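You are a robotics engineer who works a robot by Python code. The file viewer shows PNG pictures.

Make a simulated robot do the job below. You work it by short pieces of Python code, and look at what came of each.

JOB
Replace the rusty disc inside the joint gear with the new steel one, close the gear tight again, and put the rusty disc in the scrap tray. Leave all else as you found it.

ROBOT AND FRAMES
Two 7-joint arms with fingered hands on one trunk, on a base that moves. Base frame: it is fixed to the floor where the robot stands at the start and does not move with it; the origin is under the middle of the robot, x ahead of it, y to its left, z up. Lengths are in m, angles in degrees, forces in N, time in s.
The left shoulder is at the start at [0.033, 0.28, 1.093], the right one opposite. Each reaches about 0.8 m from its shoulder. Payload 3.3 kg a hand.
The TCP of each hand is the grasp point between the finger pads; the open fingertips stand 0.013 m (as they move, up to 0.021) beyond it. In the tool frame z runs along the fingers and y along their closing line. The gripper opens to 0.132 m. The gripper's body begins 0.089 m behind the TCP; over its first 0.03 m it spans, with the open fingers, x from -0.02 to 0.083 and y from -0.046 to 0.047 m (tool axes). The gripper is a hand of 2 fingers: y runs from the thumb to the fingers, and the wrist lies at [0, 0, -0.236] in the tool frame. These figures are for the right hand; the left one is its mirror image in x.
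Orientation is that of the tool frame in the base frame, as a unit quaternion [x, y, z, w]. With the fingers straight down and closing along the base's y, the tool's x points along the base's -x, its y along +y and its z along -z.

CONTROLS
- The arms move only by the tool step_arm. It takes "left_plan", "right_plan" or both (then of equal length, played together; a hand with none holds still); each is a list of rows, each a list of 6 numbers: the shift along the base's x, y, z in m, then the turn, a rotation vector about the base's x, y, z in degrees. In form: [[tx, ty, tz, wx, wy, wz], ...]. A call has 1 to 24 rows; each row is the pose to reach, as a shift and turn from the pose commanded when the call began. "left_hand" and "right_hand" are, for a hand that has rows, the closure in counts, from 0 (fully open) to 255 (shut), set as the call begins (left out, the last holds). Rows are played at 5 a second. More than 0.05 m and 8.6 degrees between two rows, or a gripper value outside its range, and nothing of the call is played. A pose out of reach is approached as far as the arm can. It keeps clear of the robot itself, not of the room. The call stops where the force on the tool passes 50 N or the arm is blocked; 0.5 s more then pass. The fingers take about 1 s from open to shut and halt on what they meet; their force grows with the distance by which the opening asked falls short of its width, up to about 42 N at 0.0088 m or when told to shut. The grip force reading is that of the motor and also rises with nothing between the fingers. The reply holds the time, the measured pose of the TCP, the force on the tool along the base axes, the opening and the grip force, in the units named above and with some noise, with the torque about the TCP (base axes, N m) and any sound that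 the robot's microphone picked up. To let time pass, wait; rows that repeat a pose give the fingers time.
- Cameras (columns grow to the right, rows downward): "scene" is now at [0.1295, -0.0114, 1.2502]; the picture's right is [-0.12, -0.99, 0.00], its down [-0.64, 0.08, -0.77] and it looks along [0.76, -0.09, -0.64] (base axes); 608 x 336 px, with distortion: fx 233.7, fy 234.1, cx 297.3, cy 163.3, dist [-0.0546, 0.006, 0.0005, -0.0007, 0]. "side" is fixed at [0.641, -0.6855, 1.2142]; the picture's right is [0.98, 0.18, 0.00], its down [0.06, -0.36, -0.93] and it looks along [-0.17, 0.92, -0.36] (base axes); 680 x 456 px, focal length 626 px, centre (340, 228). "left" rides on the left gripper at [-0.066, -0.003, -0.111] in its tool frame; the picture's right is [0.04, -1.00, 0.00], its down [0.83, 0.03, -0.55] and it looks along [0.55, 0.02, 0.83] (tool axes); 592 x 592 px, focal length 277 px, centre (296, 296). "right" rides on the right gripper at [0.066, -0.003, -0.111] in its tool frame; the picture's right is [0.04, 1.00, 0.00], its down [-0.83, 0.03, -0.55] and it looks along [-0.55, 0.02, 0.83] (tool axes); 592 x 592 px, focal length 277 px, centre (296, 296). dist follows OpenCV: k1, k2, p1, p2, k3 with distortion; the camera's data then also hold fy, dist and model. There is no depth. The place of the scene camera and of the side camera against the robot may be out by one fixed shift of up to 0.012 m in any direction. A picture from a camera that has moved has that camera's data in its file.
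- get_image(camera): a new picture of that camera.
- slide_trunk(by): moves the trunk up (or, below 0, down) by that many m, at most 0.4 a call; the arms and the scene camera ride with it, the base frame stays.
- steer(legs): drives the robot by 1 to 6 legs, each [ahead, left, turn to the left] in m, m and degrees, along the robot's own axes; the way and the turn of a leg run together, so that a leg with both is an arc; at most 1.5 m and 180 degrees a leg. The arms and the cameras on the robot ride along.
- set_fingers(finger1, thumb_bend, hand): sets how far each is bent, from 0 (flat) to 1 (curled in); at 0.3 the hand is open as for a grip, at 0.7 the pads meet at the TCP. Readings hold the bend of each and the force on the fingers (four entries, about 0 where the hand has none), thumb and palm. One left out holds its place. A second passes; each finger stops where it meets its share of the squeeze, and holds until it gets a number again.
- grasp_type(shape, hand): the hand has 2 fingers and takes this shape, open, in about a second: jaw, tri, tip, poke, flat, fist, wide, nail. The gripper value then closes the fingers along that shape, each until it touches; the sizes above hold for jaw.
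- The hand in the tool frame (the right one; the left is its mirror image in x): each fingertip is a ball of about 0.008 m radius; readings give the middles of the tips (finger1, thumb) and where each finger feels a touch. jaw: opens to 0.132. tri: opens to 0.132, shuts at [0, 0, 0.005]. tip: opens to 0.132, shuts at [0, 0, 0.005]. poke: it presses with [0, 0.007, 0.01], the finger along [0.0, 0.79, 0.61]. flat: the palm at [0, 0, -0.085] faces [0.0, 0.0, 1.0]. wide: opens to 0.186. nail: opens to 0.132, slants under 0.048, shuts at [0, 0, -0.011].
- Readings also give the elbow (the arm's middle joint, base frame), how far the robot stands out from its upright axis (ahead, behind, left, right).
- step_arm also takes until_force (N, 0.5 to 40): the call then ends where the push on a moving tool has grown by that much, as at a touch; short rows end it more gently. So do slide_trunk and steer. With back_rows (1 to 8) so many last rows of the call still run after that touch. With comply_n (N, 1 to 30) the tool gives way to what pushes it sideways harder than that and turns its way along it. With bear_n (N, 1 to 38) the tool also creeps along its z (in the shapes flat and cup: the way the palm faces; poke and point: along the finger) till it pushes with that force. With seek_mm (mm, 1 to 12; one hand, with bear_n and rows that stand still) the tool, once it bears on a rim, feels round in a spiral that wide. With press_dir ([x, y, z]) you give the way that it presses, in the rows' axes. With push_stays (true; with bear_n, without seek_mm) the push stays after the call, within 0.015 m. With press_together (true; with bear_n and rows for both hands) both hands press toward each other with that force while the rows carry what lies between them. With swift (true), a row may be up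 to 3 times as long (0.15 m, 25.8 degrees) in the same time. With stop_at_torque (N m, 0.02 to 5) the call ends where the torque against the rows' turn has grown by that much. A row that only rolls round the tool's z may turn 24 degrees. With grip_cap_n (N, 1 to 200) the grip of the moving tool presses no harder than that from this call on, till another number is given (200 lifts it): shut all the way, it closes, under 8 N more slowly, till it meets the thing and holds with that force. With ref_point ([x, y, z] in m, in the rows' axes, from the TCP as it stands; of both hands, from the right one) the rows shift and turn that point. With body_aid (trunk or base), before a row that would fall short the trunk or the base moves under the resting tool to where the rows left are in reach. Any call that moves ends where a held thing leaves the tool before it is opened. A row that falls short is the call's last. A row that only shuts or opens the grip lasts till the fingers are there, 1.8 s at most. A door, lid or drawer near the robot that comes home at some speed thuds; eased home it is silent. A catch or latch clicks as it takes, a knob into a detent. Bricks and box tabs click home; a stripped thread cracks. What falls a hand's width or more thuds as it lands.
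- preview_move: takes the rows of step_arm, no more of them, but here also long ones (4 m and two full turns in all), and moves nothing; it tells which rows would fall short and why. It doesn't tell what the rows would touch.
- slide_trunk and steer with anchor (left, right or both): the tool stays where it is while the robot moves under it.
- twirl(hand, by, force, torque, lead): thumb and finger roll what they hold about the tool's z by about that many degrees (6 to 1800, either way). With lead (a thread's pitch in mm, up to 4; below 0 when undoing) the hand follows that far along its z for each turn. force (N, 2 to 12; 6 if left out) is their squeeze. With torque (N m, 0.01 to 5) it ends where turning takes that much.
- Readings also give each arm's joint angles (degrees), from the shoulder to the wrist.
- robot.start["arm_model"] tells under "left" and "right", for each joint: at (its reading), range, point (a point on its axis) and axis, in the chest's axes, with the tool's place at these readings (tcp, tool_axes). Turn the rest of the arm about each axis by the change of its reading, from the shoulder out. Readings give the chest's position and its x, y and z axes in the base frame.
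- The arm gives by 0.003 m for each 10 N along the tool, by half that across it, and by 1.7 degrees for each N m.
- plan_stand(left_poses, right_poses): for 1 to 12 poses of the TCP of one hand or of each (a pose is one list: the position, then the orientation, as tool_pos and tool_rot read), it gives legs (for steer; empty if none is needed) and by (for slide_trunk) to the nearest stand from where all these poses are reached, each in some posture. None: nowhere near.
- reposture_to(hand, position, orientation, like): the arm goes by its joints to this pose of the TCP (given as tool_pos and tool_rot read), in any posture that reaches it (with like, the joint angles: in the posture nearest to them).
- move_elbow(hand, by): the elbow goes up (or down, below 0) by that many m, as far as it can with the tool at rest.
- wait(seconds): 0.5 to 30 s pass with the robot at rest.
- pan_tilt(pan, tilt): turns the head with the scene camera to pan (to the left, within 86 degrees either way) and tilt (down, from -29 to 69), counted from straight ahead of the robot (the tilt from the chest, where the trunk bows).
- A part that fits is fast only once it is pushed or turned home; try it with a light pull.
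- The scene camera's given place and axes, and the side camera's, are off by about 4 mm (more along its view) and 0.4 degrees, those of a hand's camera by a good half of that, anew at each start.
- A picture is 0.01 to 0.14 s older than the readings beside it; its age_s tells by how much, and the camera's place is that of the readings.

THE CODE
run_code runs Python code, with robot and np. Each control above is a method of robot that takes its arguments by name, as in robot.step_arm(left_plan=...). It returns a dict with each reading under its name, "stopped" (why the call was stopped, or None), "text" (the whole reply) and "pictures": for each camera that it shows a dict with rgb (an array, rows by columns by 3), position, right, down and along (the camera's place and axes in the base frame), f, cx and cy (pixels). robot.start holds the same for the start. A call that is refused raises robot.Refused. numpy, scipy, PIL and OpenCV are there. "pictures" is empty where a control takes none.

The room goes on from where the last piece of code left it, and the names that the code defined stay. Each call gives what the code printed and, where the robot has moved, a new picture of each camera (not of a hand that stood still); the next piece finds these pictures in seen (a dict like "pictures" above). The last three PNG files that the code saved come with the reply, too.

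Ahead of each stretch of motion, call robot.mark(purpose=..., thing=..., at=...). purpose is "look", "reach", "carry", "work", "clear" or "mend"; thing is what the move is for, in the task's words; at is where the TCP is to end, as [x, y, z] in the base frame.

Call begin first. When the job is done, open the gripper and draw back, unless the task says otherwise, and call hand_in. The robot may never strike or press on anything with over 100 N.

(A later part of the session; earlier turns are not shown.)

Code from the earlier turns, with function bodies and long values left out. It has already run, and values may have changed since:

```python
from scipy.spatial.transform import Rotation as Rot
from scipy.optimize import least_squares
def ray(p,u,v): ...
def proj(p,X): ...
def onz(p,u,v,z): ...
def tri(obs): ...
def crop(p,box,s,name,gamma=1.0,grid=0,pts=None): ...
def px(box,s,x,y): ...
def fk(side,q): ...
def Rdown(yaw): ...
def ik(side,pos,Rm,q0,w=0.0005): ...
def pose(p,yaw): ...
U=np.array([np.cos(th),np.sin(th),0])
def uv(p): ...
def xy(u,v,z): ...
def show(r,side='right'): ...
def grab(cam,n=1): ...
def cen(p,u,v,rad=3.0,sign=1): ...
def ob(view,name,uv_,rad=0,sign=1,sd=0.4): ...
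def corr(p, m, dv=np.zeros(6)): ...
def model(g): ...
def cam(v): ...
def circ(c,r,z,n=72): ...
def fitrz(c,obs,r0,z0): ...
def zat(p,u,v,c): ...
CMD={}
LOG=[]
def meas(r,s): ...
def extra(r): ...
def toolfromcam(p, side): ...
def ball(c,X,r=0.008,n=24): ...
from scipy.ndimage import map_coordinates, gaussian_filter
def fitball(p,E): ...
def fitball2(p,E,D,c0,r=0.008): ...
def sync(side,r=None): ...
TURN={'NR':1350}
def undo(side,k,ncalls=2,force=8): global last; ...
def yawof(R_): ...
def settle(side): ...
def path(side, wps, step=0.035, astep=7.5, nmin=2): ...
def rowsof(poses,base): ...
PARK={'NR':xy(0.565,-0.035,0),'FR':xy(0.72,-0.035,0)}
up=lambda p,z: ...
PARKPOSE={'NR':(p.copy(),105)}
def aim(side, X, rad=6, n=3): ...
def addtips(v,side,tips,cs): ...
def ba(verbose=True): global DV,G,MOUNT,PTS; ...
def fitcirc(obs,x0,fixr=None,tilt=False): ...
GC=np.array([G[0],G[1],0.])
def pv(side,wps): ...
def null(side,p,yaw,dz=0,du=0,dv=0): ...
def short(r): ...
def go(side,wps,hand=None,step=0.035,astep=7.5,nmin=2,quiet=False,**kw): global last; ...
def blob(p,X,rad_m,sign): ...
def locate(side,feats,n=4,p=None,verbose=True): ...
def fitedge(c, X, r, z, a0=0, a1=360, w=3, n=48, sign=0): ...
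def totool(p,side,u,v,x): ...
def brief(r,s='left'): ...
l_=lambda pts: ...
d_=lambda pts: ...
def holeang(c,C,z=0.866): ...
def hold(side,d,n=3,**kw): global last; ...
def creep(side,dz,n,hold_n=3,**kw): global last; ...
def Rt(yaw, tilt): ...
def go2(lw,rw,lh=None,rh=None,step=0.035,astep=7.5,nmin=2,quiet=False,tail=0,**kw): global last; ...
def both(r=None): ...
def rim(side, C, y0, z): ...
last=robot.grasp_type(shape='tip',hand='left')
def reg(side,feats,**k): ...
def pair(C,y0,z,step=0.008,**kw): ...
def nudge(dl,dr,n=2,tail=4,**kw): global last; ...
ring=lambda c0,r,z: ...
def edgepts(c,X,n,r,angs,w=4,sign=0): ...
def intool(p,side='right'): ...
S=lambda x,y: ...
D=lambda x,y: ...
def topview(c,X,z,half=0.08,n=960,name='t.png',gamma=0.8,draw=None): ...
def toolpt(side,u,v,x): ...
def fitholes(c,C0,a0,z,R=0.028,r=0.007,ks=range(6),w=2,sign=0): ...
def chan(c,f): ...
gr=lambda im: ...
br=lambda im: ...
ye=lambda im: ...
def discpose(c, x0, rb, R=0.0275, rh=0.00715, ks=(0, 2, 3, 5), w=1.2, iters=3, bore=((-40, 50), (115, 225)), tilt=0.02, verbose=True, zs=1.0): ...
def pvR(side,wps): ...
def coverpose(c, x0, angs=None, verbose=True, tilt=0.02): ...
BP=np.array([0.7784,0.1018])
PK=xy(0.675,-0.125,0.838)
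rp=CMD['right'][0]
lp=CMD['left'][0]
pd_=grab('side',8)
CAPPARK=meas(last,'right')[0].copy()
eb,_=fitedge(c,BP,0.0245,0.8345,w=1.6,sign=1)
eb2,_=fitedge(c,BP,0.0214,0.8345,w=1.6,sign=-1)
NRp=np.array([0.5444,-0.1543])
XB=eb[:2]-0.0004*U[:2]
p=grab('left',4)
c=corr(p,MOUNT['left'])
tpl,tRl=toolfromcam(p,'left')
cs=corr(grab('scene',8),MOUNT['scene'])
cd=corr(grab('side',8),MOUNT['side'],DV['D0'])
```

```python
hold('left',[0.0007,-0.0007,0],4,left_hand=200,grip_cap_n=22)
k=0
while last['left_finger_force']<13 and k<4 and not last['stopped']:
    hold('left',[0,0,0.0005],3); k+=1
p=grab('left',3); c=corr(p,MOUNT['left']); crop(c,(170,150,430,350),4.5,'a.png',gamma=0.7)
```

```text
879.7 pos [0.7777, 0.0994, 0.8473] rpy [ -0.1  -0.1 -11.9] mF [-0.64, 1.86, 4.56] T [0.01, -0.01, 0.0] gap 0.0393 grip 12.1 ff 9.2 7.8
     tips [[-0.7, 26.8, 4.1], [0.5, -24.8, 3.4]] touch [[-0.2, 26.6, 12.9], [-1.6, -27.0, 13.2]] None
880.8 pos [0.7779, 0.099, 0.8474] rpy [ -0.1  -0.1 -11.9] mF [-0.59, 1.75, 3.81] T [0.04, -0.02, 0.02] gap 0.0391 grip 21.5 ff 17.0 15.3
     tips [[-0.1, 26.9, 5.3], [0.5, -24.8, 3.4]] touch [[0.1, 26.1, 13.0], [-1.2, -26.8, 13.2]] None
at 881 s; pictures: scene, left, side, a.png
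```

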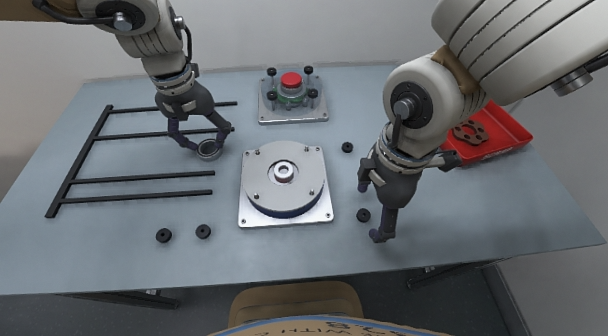

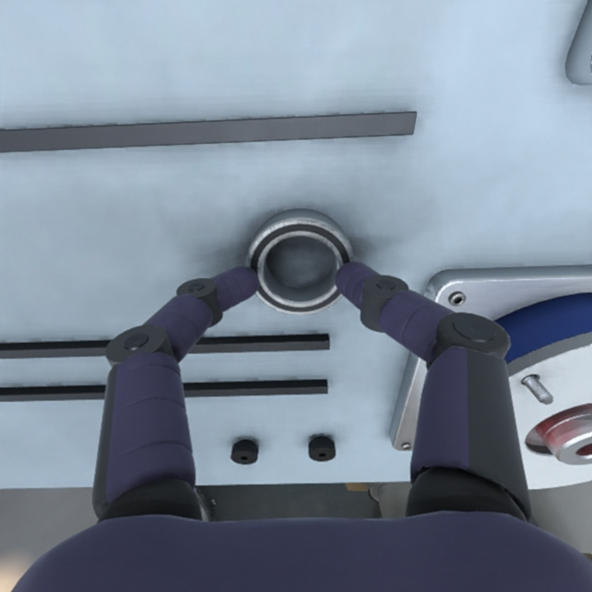

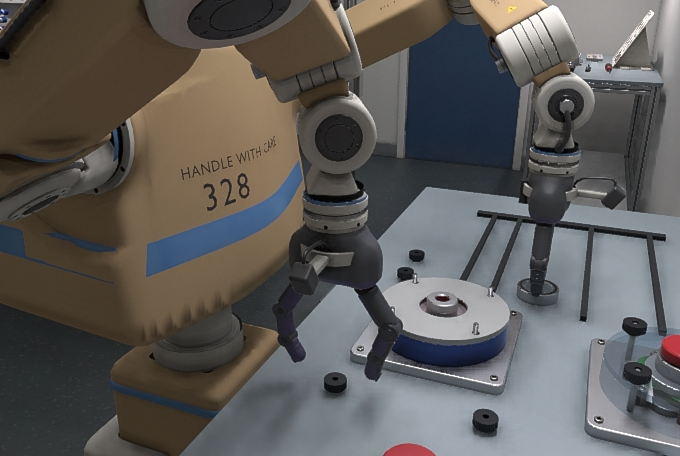

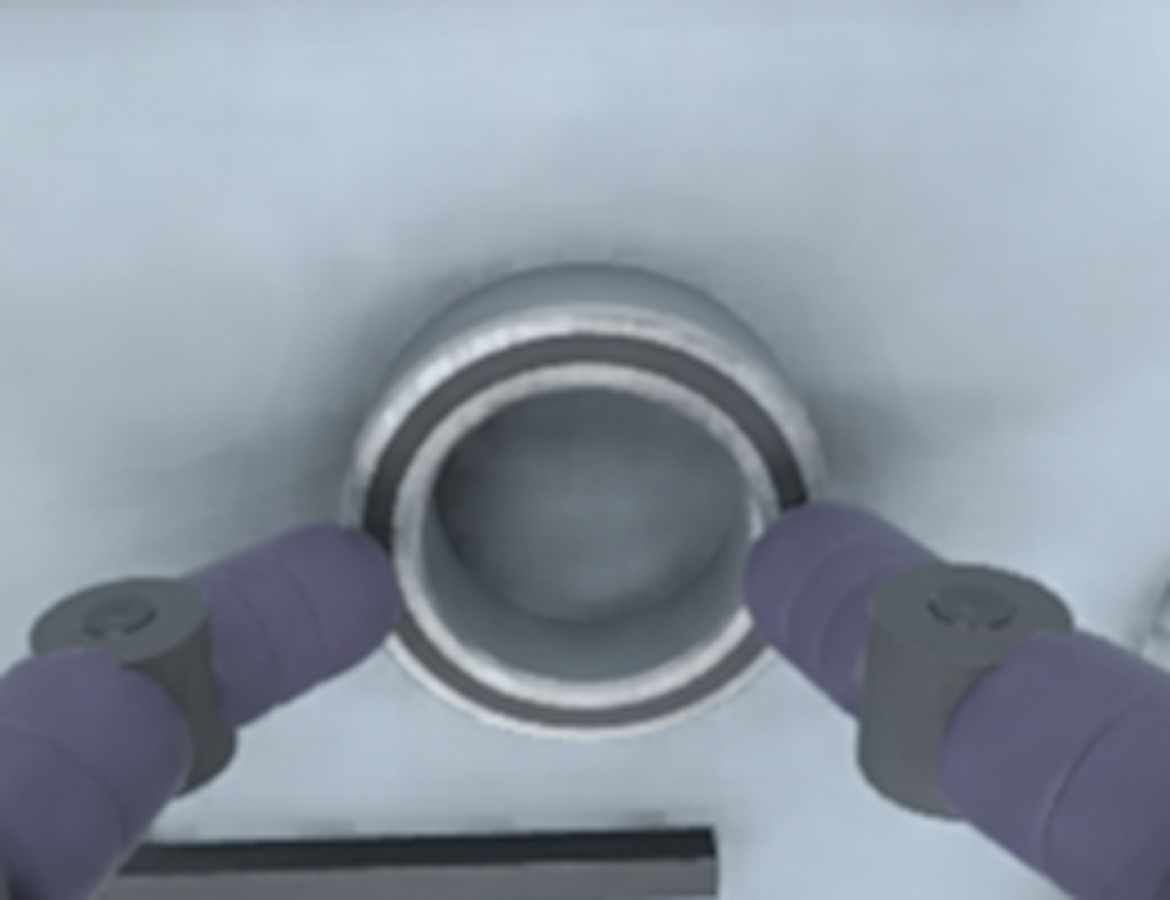

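```python
def ringpose(c,x0,radii=((0.02455,1),(0.0214,-1)),angs=np.r_[np.arange(-12-62,-12+63,4),np.arange(168-45,168+46,4)],w=1.2,tilt=0.05,verbose=True):
    g=np.asarray(c['rgb'],float).mean(2); x=np.array(list(x0)+[0,0][:5-len(x0)],float)
    for it in range(4):
        M=Rot.from_rotvec([x[3],x[4],0]).as_matrix(); obs=[]
        for r,sg in radii:
            for a_ in np.radians(angs):
                rs=r+np.linspace(-w,w,41)*1e-3*(1.8 if it==0 else 1); P=x[:3]+np.outer(rs,[np.cos(a_),np.sin(a_),0])@M.T
                q=proj(c,P); d=np.gradient(gaussian_filter(map_coordinates(g,[q[:,1],q[:,0]],order=1),3)); i=(sg*d).argmax()
                if 3<i<37: obs.append((r,sg,*ray(c,*q[i])))
        rr=np.array([o[0] for o in obs]);sg=np.array([o[1] for o in obs]);O=np.array([o[2] for o in obs]);Dd=np.array([o[3] for o in obs])
        def f(y):
            M=Rot.from_rotvec([y[3],y[4],0]).as_matrix(); n=M[:,2]; P=O+Dd*(((y[:3]-O)@n)/(Dd@n))[:,None]; L=(P-y[:3])@M
            return np.r_[(np.hypot(L[:,0],L[:,1])-rr-sg*y[5]*(len(radii)>1))*1000,y[3:5]/tilt*0.15,(y[2]-x0[2])/0.001*0.3,y[5]*100]
        s=least_squares(f,np.r_[x,0],x_scale=[1e-3,1e-3,1e-3,.01,.01,1e-3],loss='cauchy',f_scale=0.15); x=s.x[:5]
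    if verbose: print('ring',np.round(x[:3]*1000,2),'tilt',np.round(np.degrees(x[3:]),2),'n',len(obs),'mad',round(np.median(np.abs(s.fun)),3))
    return x
tpl,tRl=toolfromcam(p,'left'); xb=ringpose(c,tpl-[0,0,0.0115]); print((xb[:3]-tpl)*1000)
HB=np.array([0.6508,-0.0351])
robot.mark(purpose='carry',thing='bearing, back round the hub',at=[HB[0],HB[1],0.887])
creep('left',0.008,5,0)
if not last['stopped']:
    p=grab('left',2); c=corr(p,MOUNT['left']); tpl,tRl=toolfromcam(p,'left'); xb=ringpose(c,tpl-[0,0,0.012]); off=xb[:3]-tpl; print(off*1000)
    CMD['left']=((tpl+meas(last,'left')[0])/2,CMD['left'][1]); X=HB-off[:2]
    if off[2]>-0.015:
        go('left',[(xy(0.735,0.258,0.89),None,0.015),(xy(0.71,0.21,0.922),None,0.025),(np.r_[X+[0.008,0.012],0.922],None,0.028),(np.r_[X,0.908],None,0.009)])
        c,tp,tR=locate('left',['bFL','bFR','nFL','nFR'],n=4); xb=ringpose(c,tp-[0,0,0.012]); print((xb[:3]-tp)*1000)
crop(c,(170,130,430,350),4.5,'a.png',gamma=0.7)
pd_=grab('side',4); crop(pd_,(400,250,490,335),12,'b.png',gamma=0.7)
```

```text
ring [776.88  99.   835.99] tilt [ 0.27 -0.16] n 110 mad 0.038
[ -0.0206  -0.4776 -12.3766]
882.2 pos [0.7775, 0.0982, 0.8537] mF None T [0.0, 0.0, -0.01] gap 0.0393 grip 21.6 ff 18.1 17.9
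     tips [[-0.1, 26.9, 5.3], [0.5, -24.8, 3.4]] touch [[0.3, 25.6, 13.0], [-1.0, -27.0, 13.0]] None
ring [777.18  99.72 843.14] tilt [-0.11 -0.19] n 110 mad 0.044
[ -0.1498  -0.5951 -12.6678]
t 885.6 stopped None
left pos [ 0.6516 -0.0369  0.908 ] rpy [ -0.1  -0.1 -11.9] F [-0.6, -0.2, -1.2] T [-0.02, -0.02, 0.01] gap 0.0393 grip 21.9
   q [131.3, -10.5, -107.9, 88.2, -65.3, 37.2, -78.7] tips [[-0.0001, 0.0269, 0.0053], [0.0005, -0.0248, 0.0034]] ff [17.3, 0.0, 0.0, 0.0, 17.3, 0.1]
   err mm [ 0.7 -2.4  0. ] ['stops so far: 6, the hardest at 70 N']
loc dv [-0.3  0.1 -0.5  0.  -0.1 -0.2] res [ 0.  -0.2 -0.2 -0.1  0.2 -0.1 -0.1  0.3] tool [ 0.6497 -0.036   0.9076]
ring [649.7  -36.66 894.97] tilt [-0.43 -1.24] n 110 mad 0.04
[ -0.0181  -0.6766 -12.6436]
at 886 s; pictures: scene, left, side, a.png, b.png
```

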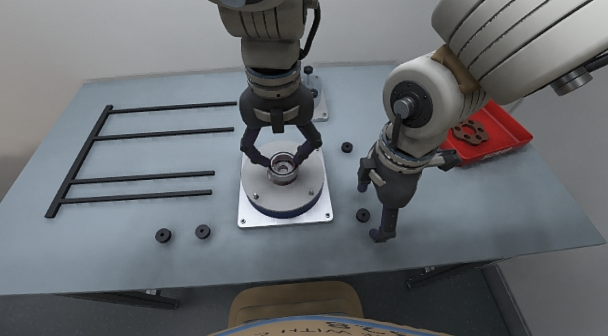

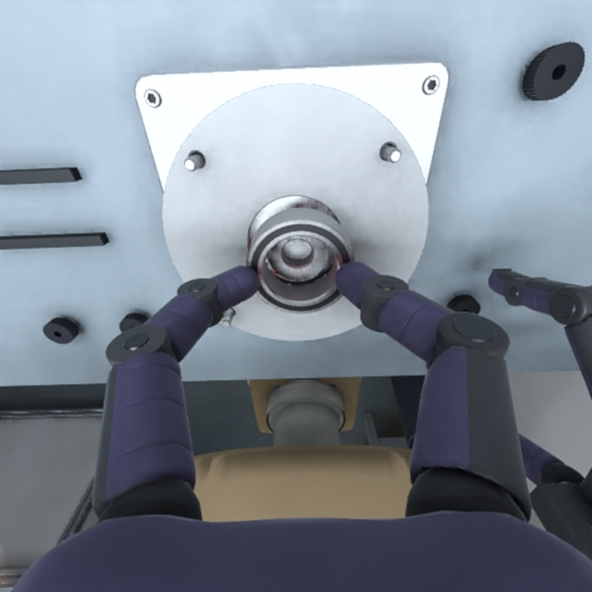

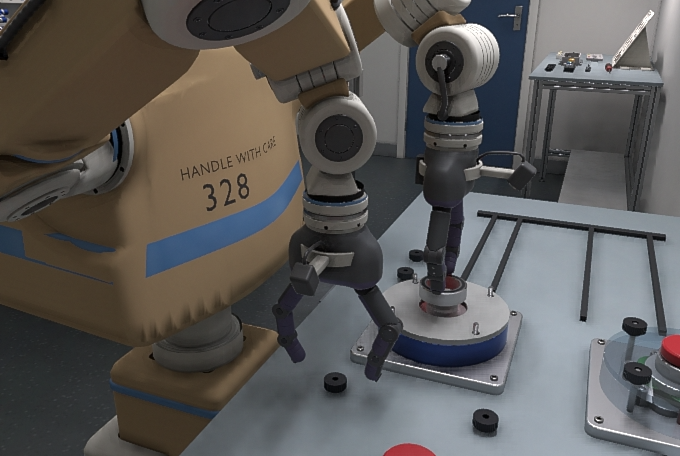

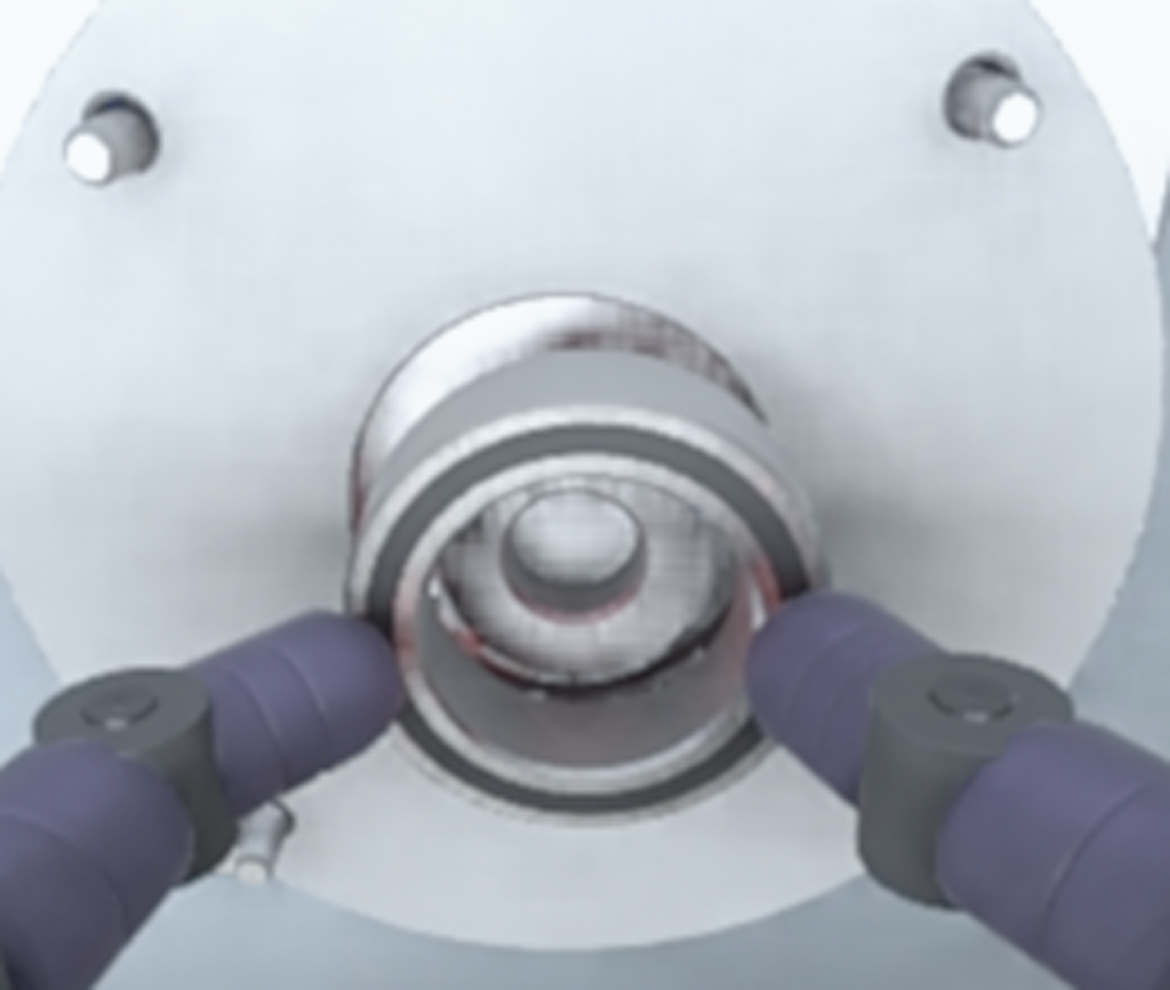

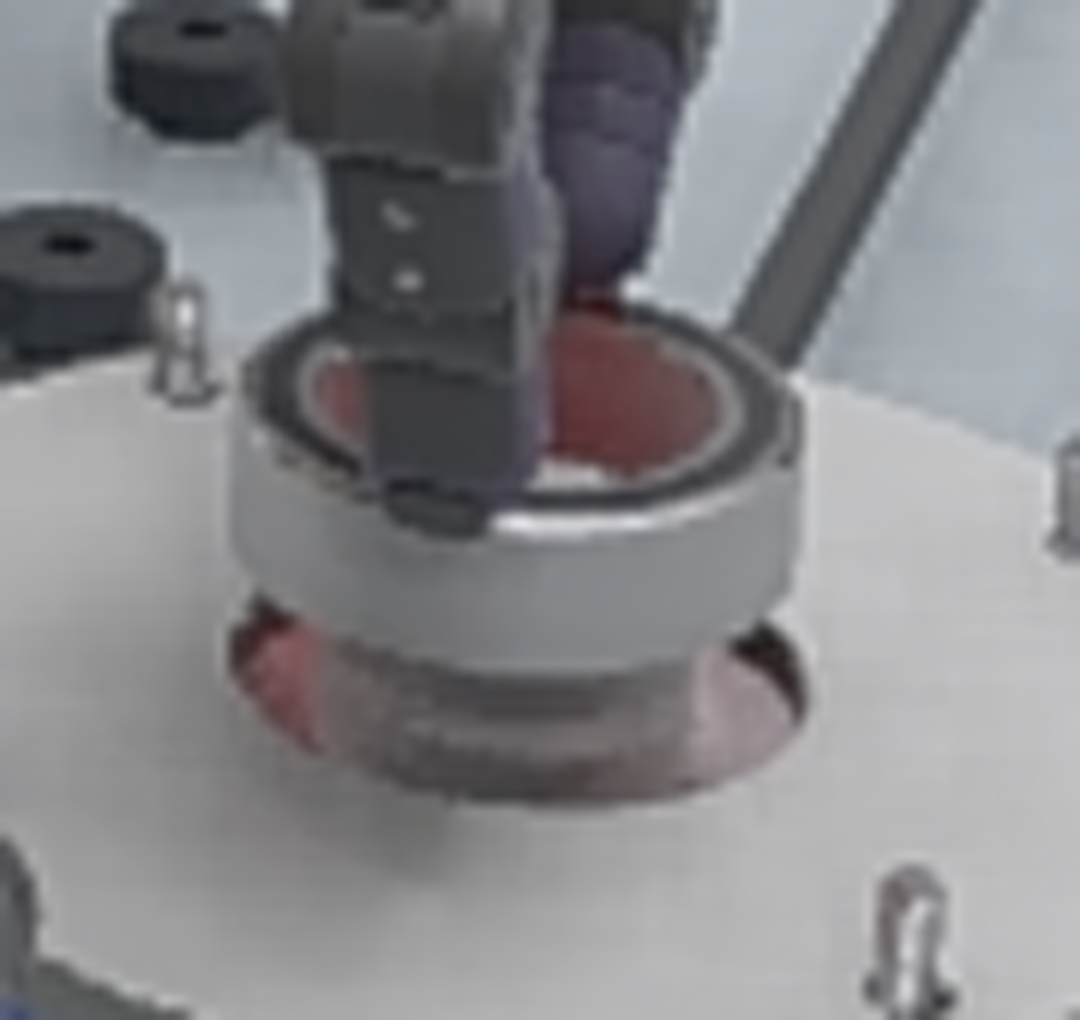

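```python
eh,_=fitedge(c,HB,0.0083,0.8765,w=1.5,sign=1); ec,_=fitedge(c,GC,0.0746,0.866,a0=-12-80,a1=-12+80,w=2.5); ek,_=fitedge(c,GC,0.0275,0.866,a0=-12-40,a1=-12+75,w=1.5); print(eh,ec,ek)
HB=(HB+eh[:2])/2
def ringbot(xb): return xb[:2]+0.014*np.array([-xb[4],xb[3]])
CMD['left']=(tp.copy(),CMD['left'][1]); X=tp[:2]+HB-ringbot(xb)
go('left',[(np.r_[X,0.9048],None)],step=0.002)
c,tp,tR=locate('left',['bFL','bFR','nFL','nFR'],n=3); xb=ringpose(c,tp-[0,0,0.0125]); d=HB-ringbot(xb); print(d*1000)
CMD['left']=(tp.copy(),CMD['left'][1]); X=tp[:2]+0.85*d
go('left',[(np.r_[X,tp[2]-0.0005],None),(np.r_[X,0.8955],None)],step=0.0016,until_force=2.2)
c,tp,tR=locate('left',['bFL','bFR','nFL','nFR'],n=3); xb=ringpose(c,tp-[0,0,0.0125]); print(ringbot(xb))
crop(c,(170,130,430,350),4.5,'a.png',gamma=0.7)
pd_=grab('side',4); crop(pd_,(400,250,490,335),12,'b.png',gamma=0.7)
```

```text
[ 0.6512 -0.0355  0.0091] [ 0.6523 -0.0348  0.0745] [ 0.6506 -0.035   0.029 ]
t 886.4 stopped None
left pos [ 0.6509 -0.0333  0.9047] rpy [ -0.1  -0.1 -11.9] F [-0.6, -0.9, -1.0] T [-0.04, -0.03, 0.05] gap 0.0393 grip 22.3
   q [130.9, -10.1, -108.0, 88.6, -65.2, 36.7, -78.6] tips [[-0.0001, 0.0269, 0.0053], [0.0005, -0.0248, 0.0034]] ff [17.2, 0.1, 0.0, 0.1, 17.4, 0.1]
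   err mm [ 0.2  1.2 -0.1] ['stops so far: 6, the hardest at 70 N']
loc dv [ 0.3  0.6 -0.8  0.  -0.   0.1] res [ 0.3  0.1 -0.2 -0.2 -0.1 -0.  -0.1  0. ] tool [ 0.6506 -0.0343  0.9049]
ring [650.61 -34.98 892.27] tilt [-0.34 -1.38] n 110 mad 0.042
[ 0.0365 -0.2546]
t 887.9 stopped stopped in row 5 (left hand): the force on the tool changed by as much as was asked; the commanded pose now lies on the row's line, as far along as the tool got
left pos [ 0.6509 -0.0335  0.902 ] rpy [ -0.1  -0.1 -11.9] F [0.1, -0.1, -2.2] T [0.02, 0.0, -0.04] gap 0.0393 grip 22.2
   q [130.6, -10.1, -108.1, 88.8, -65.1, 36.2, -78.5] tips [[-0.0001, 0.0269, 0.0053], [0.0005, -0.0248, 0.0034]] ff [17.4, 0.1, 0.0, 0.0, 17.9, 0.0]
   err mm [0.3 1.  6.5] ['stops so far: 6, the hardest at 70 N', "stopped in row 5 (left hand): the force on the tool changed by as much as was asked; the commanded pose now lies on the row's line, as far along as the tool got"]
loc dv [ 0.8  0.2 -1.3 -0.1 -0.2 -0.3] res [ 0.2 -0.3 -0.1 -0.1  0.1 -0.1 -0.3  0.3] tool [ 0.651  -0.0339  0.9019]
ring [651.02 -34.61 889.14] tilt [0.1  0.21] n 110 mad 0.057
[ 0.651  -0.0346]
at 888 s; pictures: scene, left, side, a.png, b.png
```

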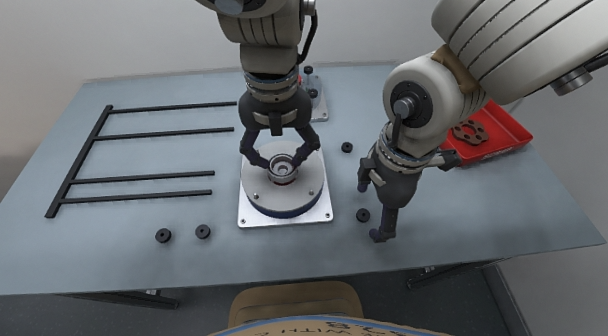

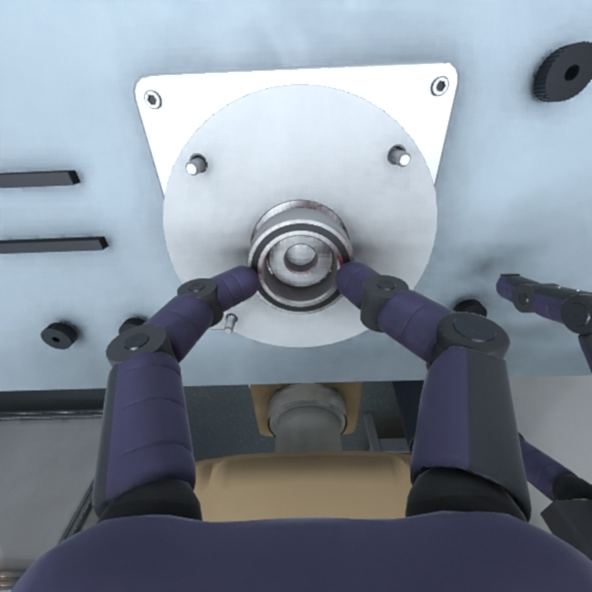

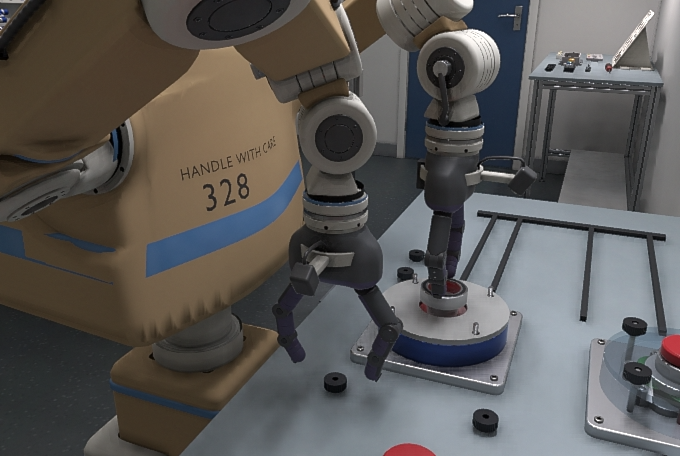

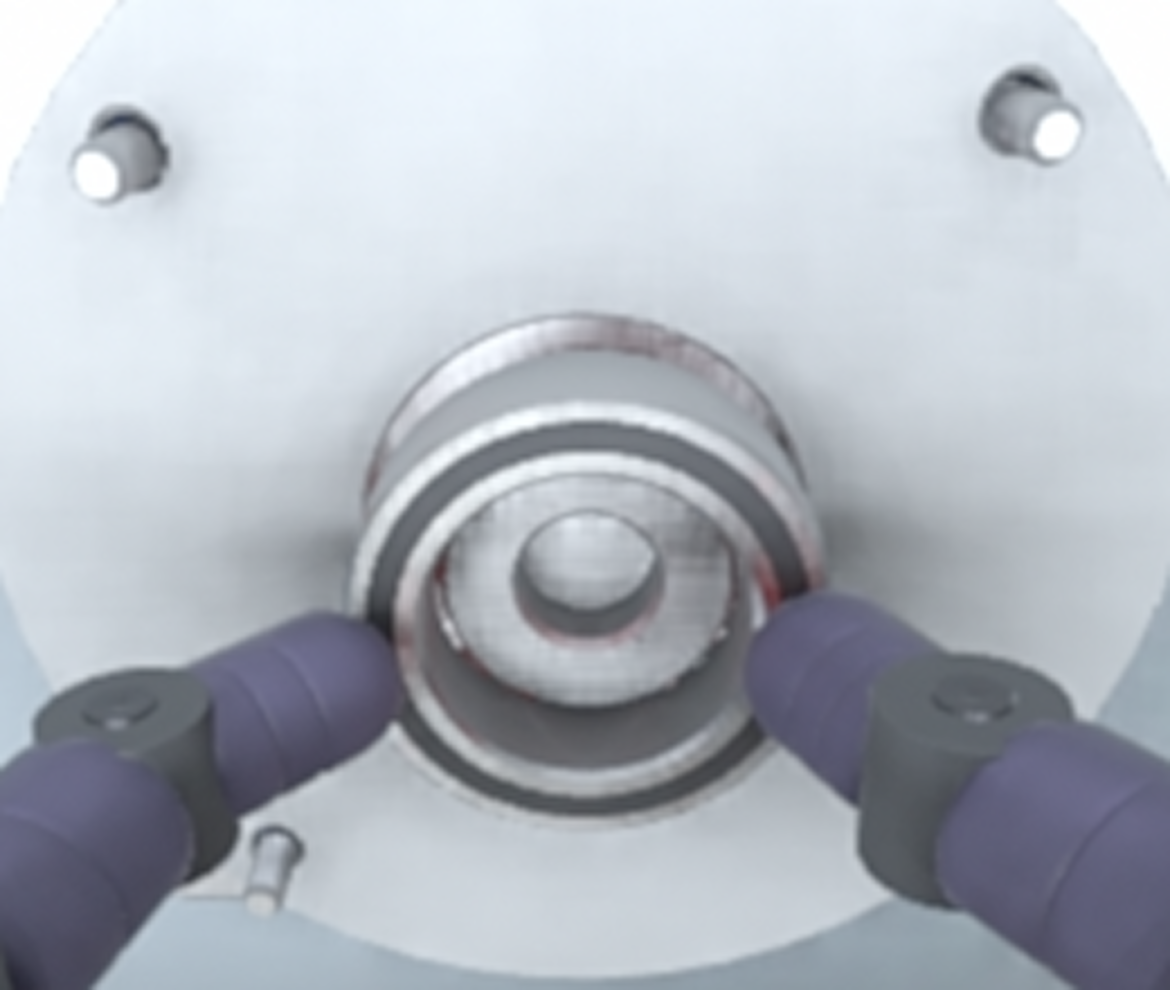

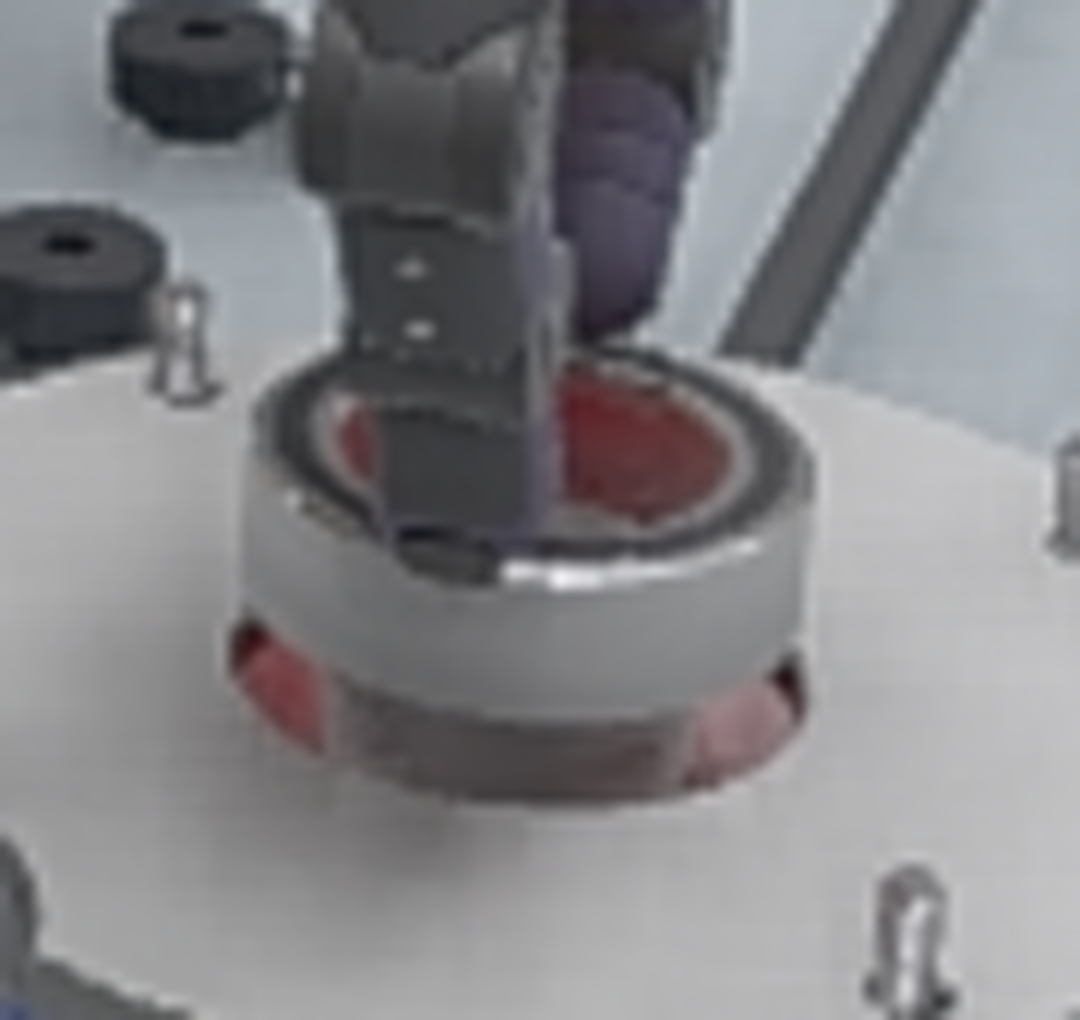

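```python
HC=np.array([0.6521,-0.0348])
CMD['left']=(tp.copy(),CMD['left'][1]); X=tp[:2]+HC-ringbot(xb)
go('left',[(np.r_[tp[:2],0.899],None),(np.r_[X,0.8943],None)],step=0.0016,until_force=5)
c,tp,tR=locate('left',['bFL','bFR','nFL','nFR'],n=3); xb=ringpose(c,tp-[0,0,0.0125]); d=HC-ringbot(xb); print(d*1000)
if not last['stopped']:
    CMD['left']=(tp.copy(),CMD['left'][1]); X=tp[:2]+0.85*d
    go('left',[(np.r_[X,tp[2]-0.0004],None),(np.r_[X,0.8850],None)],step=0.0016,until_force=4)
    c,tp,tR=locate('left',['bFL','bFR','nFL','nFR'],n=3); xb=ringpose(c,tp-[0,0,0.0125]); print(ringbot(xb),extra(last))
crop(c,(170,130,430,350),4.5,'a.png',gamma=0.7)
pd_=grab('side',4); crop(pd_,(400,250,490,335),12,'b.png',gamma=0.7)
```

```text
t 889.7 stopped None
left pos [ 0.6526 -0.0355  0.8949] rpy [ -0.1  -0.  -11.9] F [-0.3, -0.2, -1.1] T [0.05, 0.01, 0.0] gap 0.0393 grip 22.7
   q [129.5, -10.6, -108.8, 88.4, -64.6, 35.4, -78.6] tips [[-0.0001, 0.0269, 0.0053], [0.0005, -0.0248, 0.0034]] ff [17.5, 0.1, 0.0, 0.0, 17.9, 0.1]
   err mm [ 0.4 -1.4  0.6] ['stops so far: 6, the hardest at 70 N']
loc dv [-0.1 -0.4 -0.8 -0.1 -0.1 -0. ] res [ 0.2 -0.1 -0.2 -0.1  0.1  0.  -0.   0.1] tool [ 0.6527 -0.0352  0.894 ]
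ring [652.74 -35.91 881.32] tilt [0.29 1.57] n 110 mad 0.056
[-0.2557  1.0357]
t 891.1 stopped stopped in row 4 (left hand): the force on the tool changed by as much as was asked; the commanded pose now lies on the row's line, as far along as the tool got
left pos [ 0.6527 -0.0337  0.8922] rpy [ -0.1  -0.1 -11.9] F [0.3, -0.7, 0.2] T [-0.01, 0.03, 0.03] gap 0.0269 grip 0.1
   q [129.3, -10.2, -108.8, 89.2, -64.5, 34.8, -78.2] tips [[0.0, 0.0206, 0.0047], [0.0005, -0.0216, 0.0043]] ff [0.1, 0.0, 0.0, 0.1, 0.0, 0.0]
   err mm [0.2 0.6 7.2] ['stops so far: 6, the hardest at 70 N', "stopped in row 4 (left hand): the force on the tool changed by as much as was asked; the commanded pose now lies on the row's line, as far along as the tool got"]
loc dv [-0.4  0.3 -0.6 -0.  -0.  -0. ] res [ 0.2 -0.1 -0.1 -0.2  0.   0.  -0.1  0.2] tool [ 0.6524 -0.0334  0.8918]
ring [650.7  -35.43 873.05] tilt [ 0.64 -0.26] n 110 mad 0.045
[ 0.6508 -0.0353] ["left joints allow a turn about the tool's z of: [100.0, -250.0]", 'stops so far: 6, the hardest at 70 N', "stopped in row 4 (left hand): the force on the tool changed by as much as was asked; the commanded pose now lies on the row's line, as far along as the tool got"]
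at 891 s; pictures: scene, left, side, a.png, b.png
```

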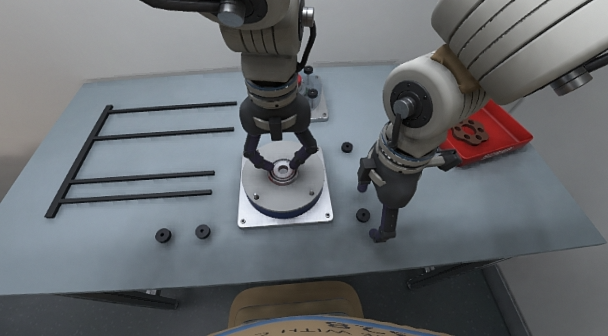

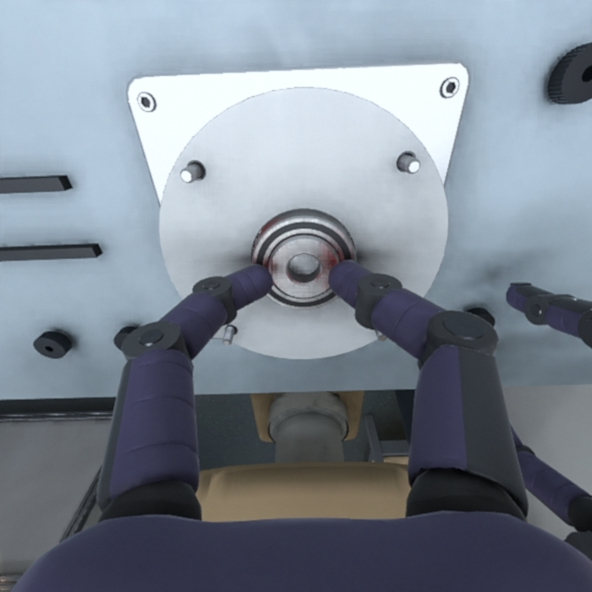

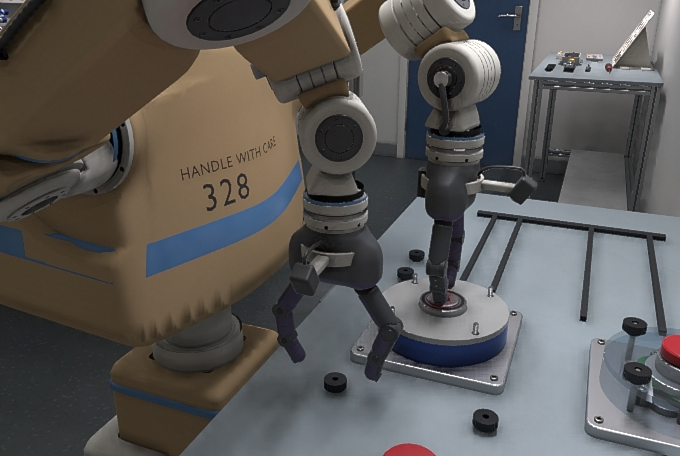

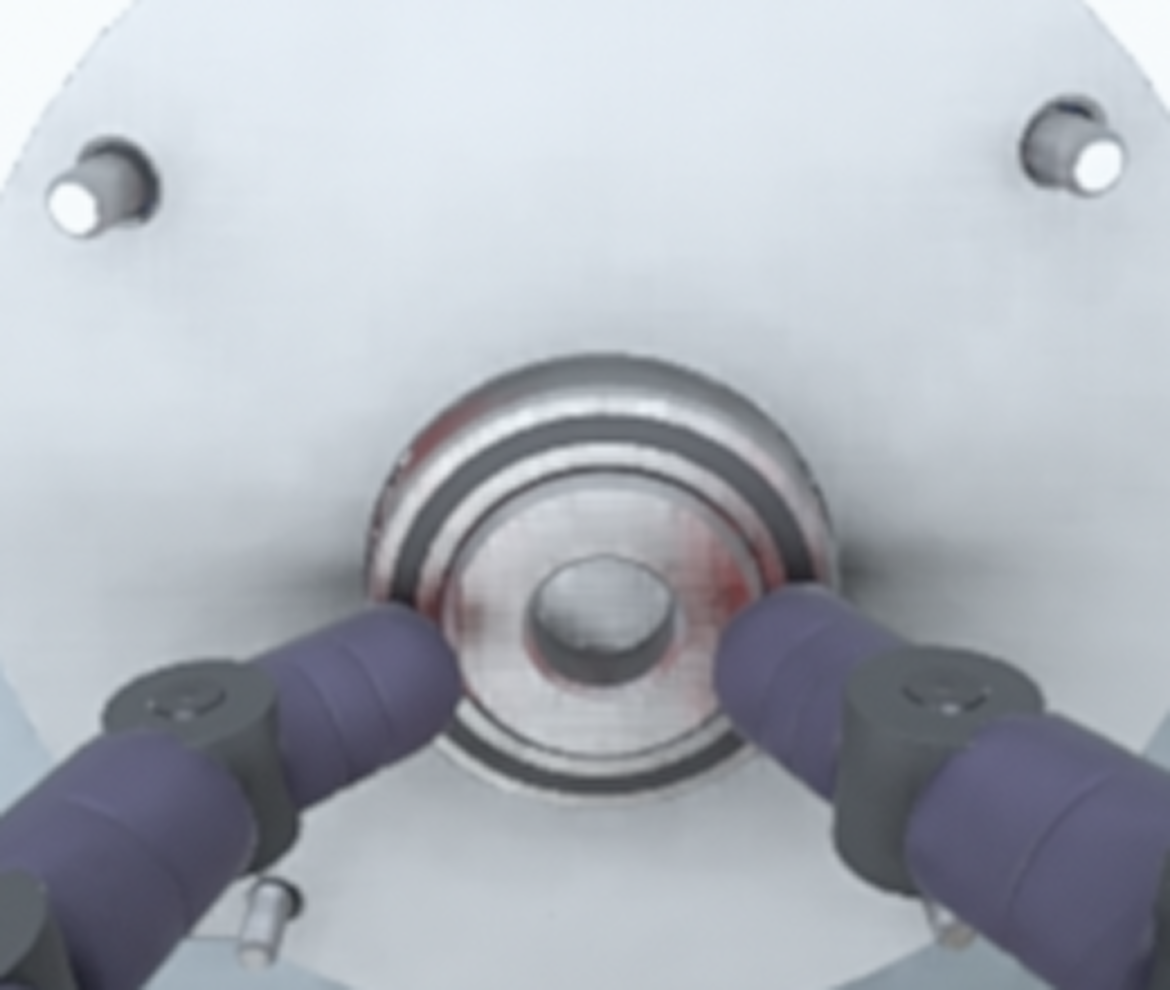

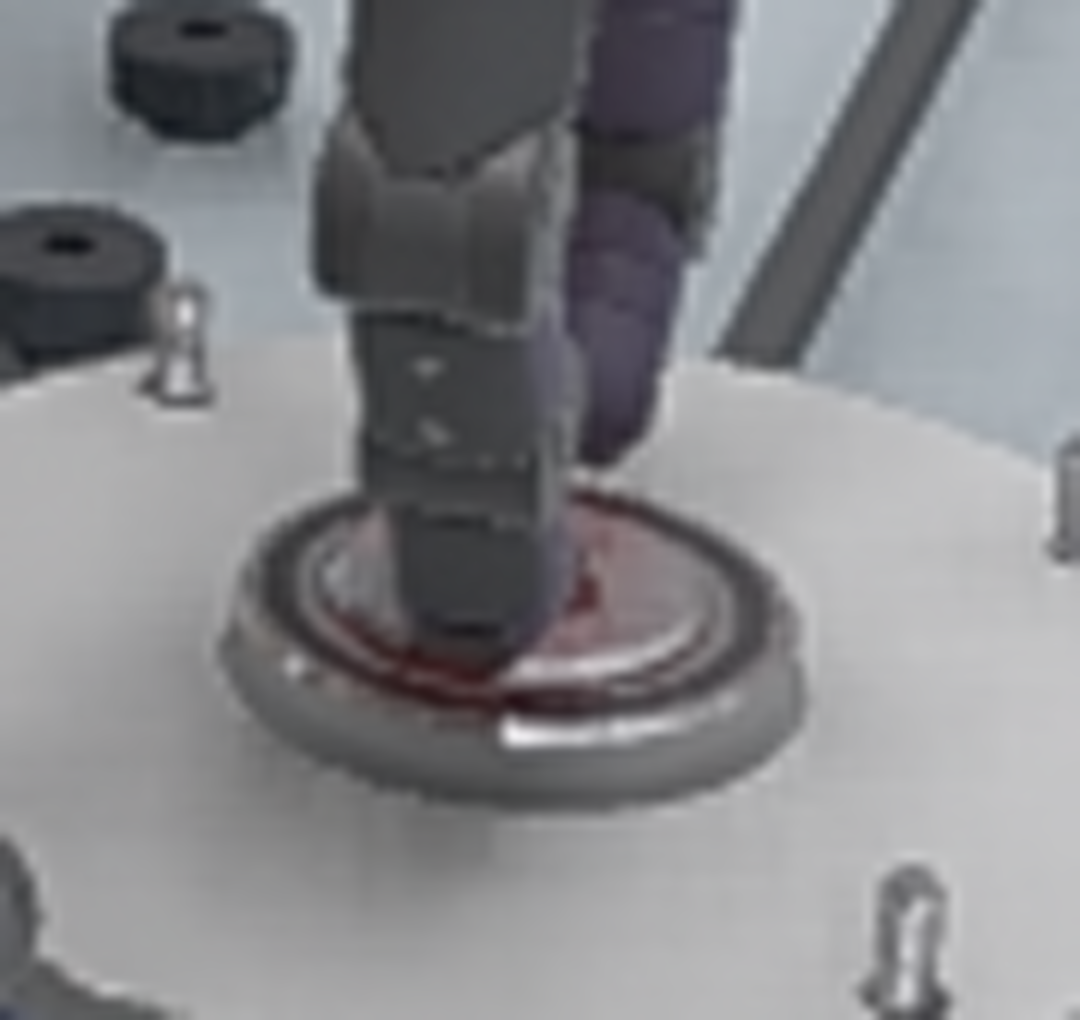

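```python
CMD['left']=(tp.copy(),CMD['left'][1])
def nutpos(c,X,ztop=0.833,r=0.0117,yaw=77.8,verbose=True):
    e,m=fitedge(c,X,r,ztop,a0=yaw-100,a1=yaw+100,w=4,sign=1); e,m=fitedge(c,e[:2],r,ztop,a0=yaw-80,a1=yaw+80,w=1.5,sign=1)
    h,mh=fitedge(c,e[:2],0.0027,ztop,w=1.5,sign=1,n=24); h,mh=fitedge(c,h[:2],0.0027,ztop,w=1,sign=1,n=24)
    if verbose: print('nut rim',np.round(e*1000,2),round(m,2),'hole',np.round(h*1000,2),round(mh,2))
    return e,h
p=grab('right',6); c=corr(p,MOUNT['right']); tpr,tRr=toolfromcam(p,'right'); e,h=nutpos(c,NRp); print(tpr,last['right_tool_pos'])
CMD['right']=(tpr.copy(),CMD['right'][1])
FLp=np.array([0.6098,0.190])
robot.mark(purpose='reach',thing='near right thumb nut',at=[h[0],h[1],0.8357])
zr=(tpr[2]+last['right_tool_pos'][2])/2
go2([(np.r_[tp[:2],0.915],None,0.02),(xy(0.60,0.24,0.915),45),(np.r_[FLp,0.865],77.8,0.025)],[(np.r_[h[:2],0.8357+tpr[2]-zr],None)],lh=180,rh=180,grip_cap_n=10)
p=grab('right',4); c=corr(p,MOUNT['right']); tpr,tRr=toolfromcam(p,'right'); e,h=nutpos(c,h[:2]); print(tpr,last['right_tool_pos'],last['right_fingertips'])
crop(c,(200,200,380,330),6,'a.png',gamma=0.7)
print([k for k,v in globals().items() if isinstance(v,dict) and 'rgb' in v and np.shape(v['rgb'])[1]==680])
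cs=corr(grab('scene',8),MOUNT['scene']); crop(cs,(250,140,320,205),14,'b.png')
pd_=grab('side',8); crop(pd_,(400,250,490,335),12,'c.png',gamma=0.7)
```

```text
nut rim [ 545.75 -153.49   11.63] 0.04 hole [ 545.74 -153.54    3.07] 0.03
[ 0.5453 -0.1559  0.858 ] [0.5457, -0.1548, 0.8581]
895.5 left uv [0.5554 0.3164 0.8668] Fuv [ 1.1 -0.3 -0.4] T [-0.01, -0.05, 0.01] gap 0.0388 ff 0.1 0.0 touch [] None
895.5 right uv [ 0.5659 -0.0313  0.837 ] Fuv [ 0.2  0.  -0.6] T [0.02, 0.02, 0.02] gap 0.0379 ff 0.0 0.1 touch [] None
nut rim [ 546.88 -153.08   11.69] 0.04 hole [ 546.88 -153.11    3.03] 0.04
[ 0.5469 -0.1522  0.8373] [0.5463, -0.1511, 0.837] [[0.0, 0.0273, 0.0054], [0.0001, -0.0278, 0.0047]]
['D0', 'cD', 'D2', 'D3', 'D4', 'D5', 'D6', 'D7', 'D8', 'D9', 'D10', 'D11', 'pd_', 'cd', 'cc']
at 896 s; pictures: scene, right, left, side, a.png, b.png, c.png
```

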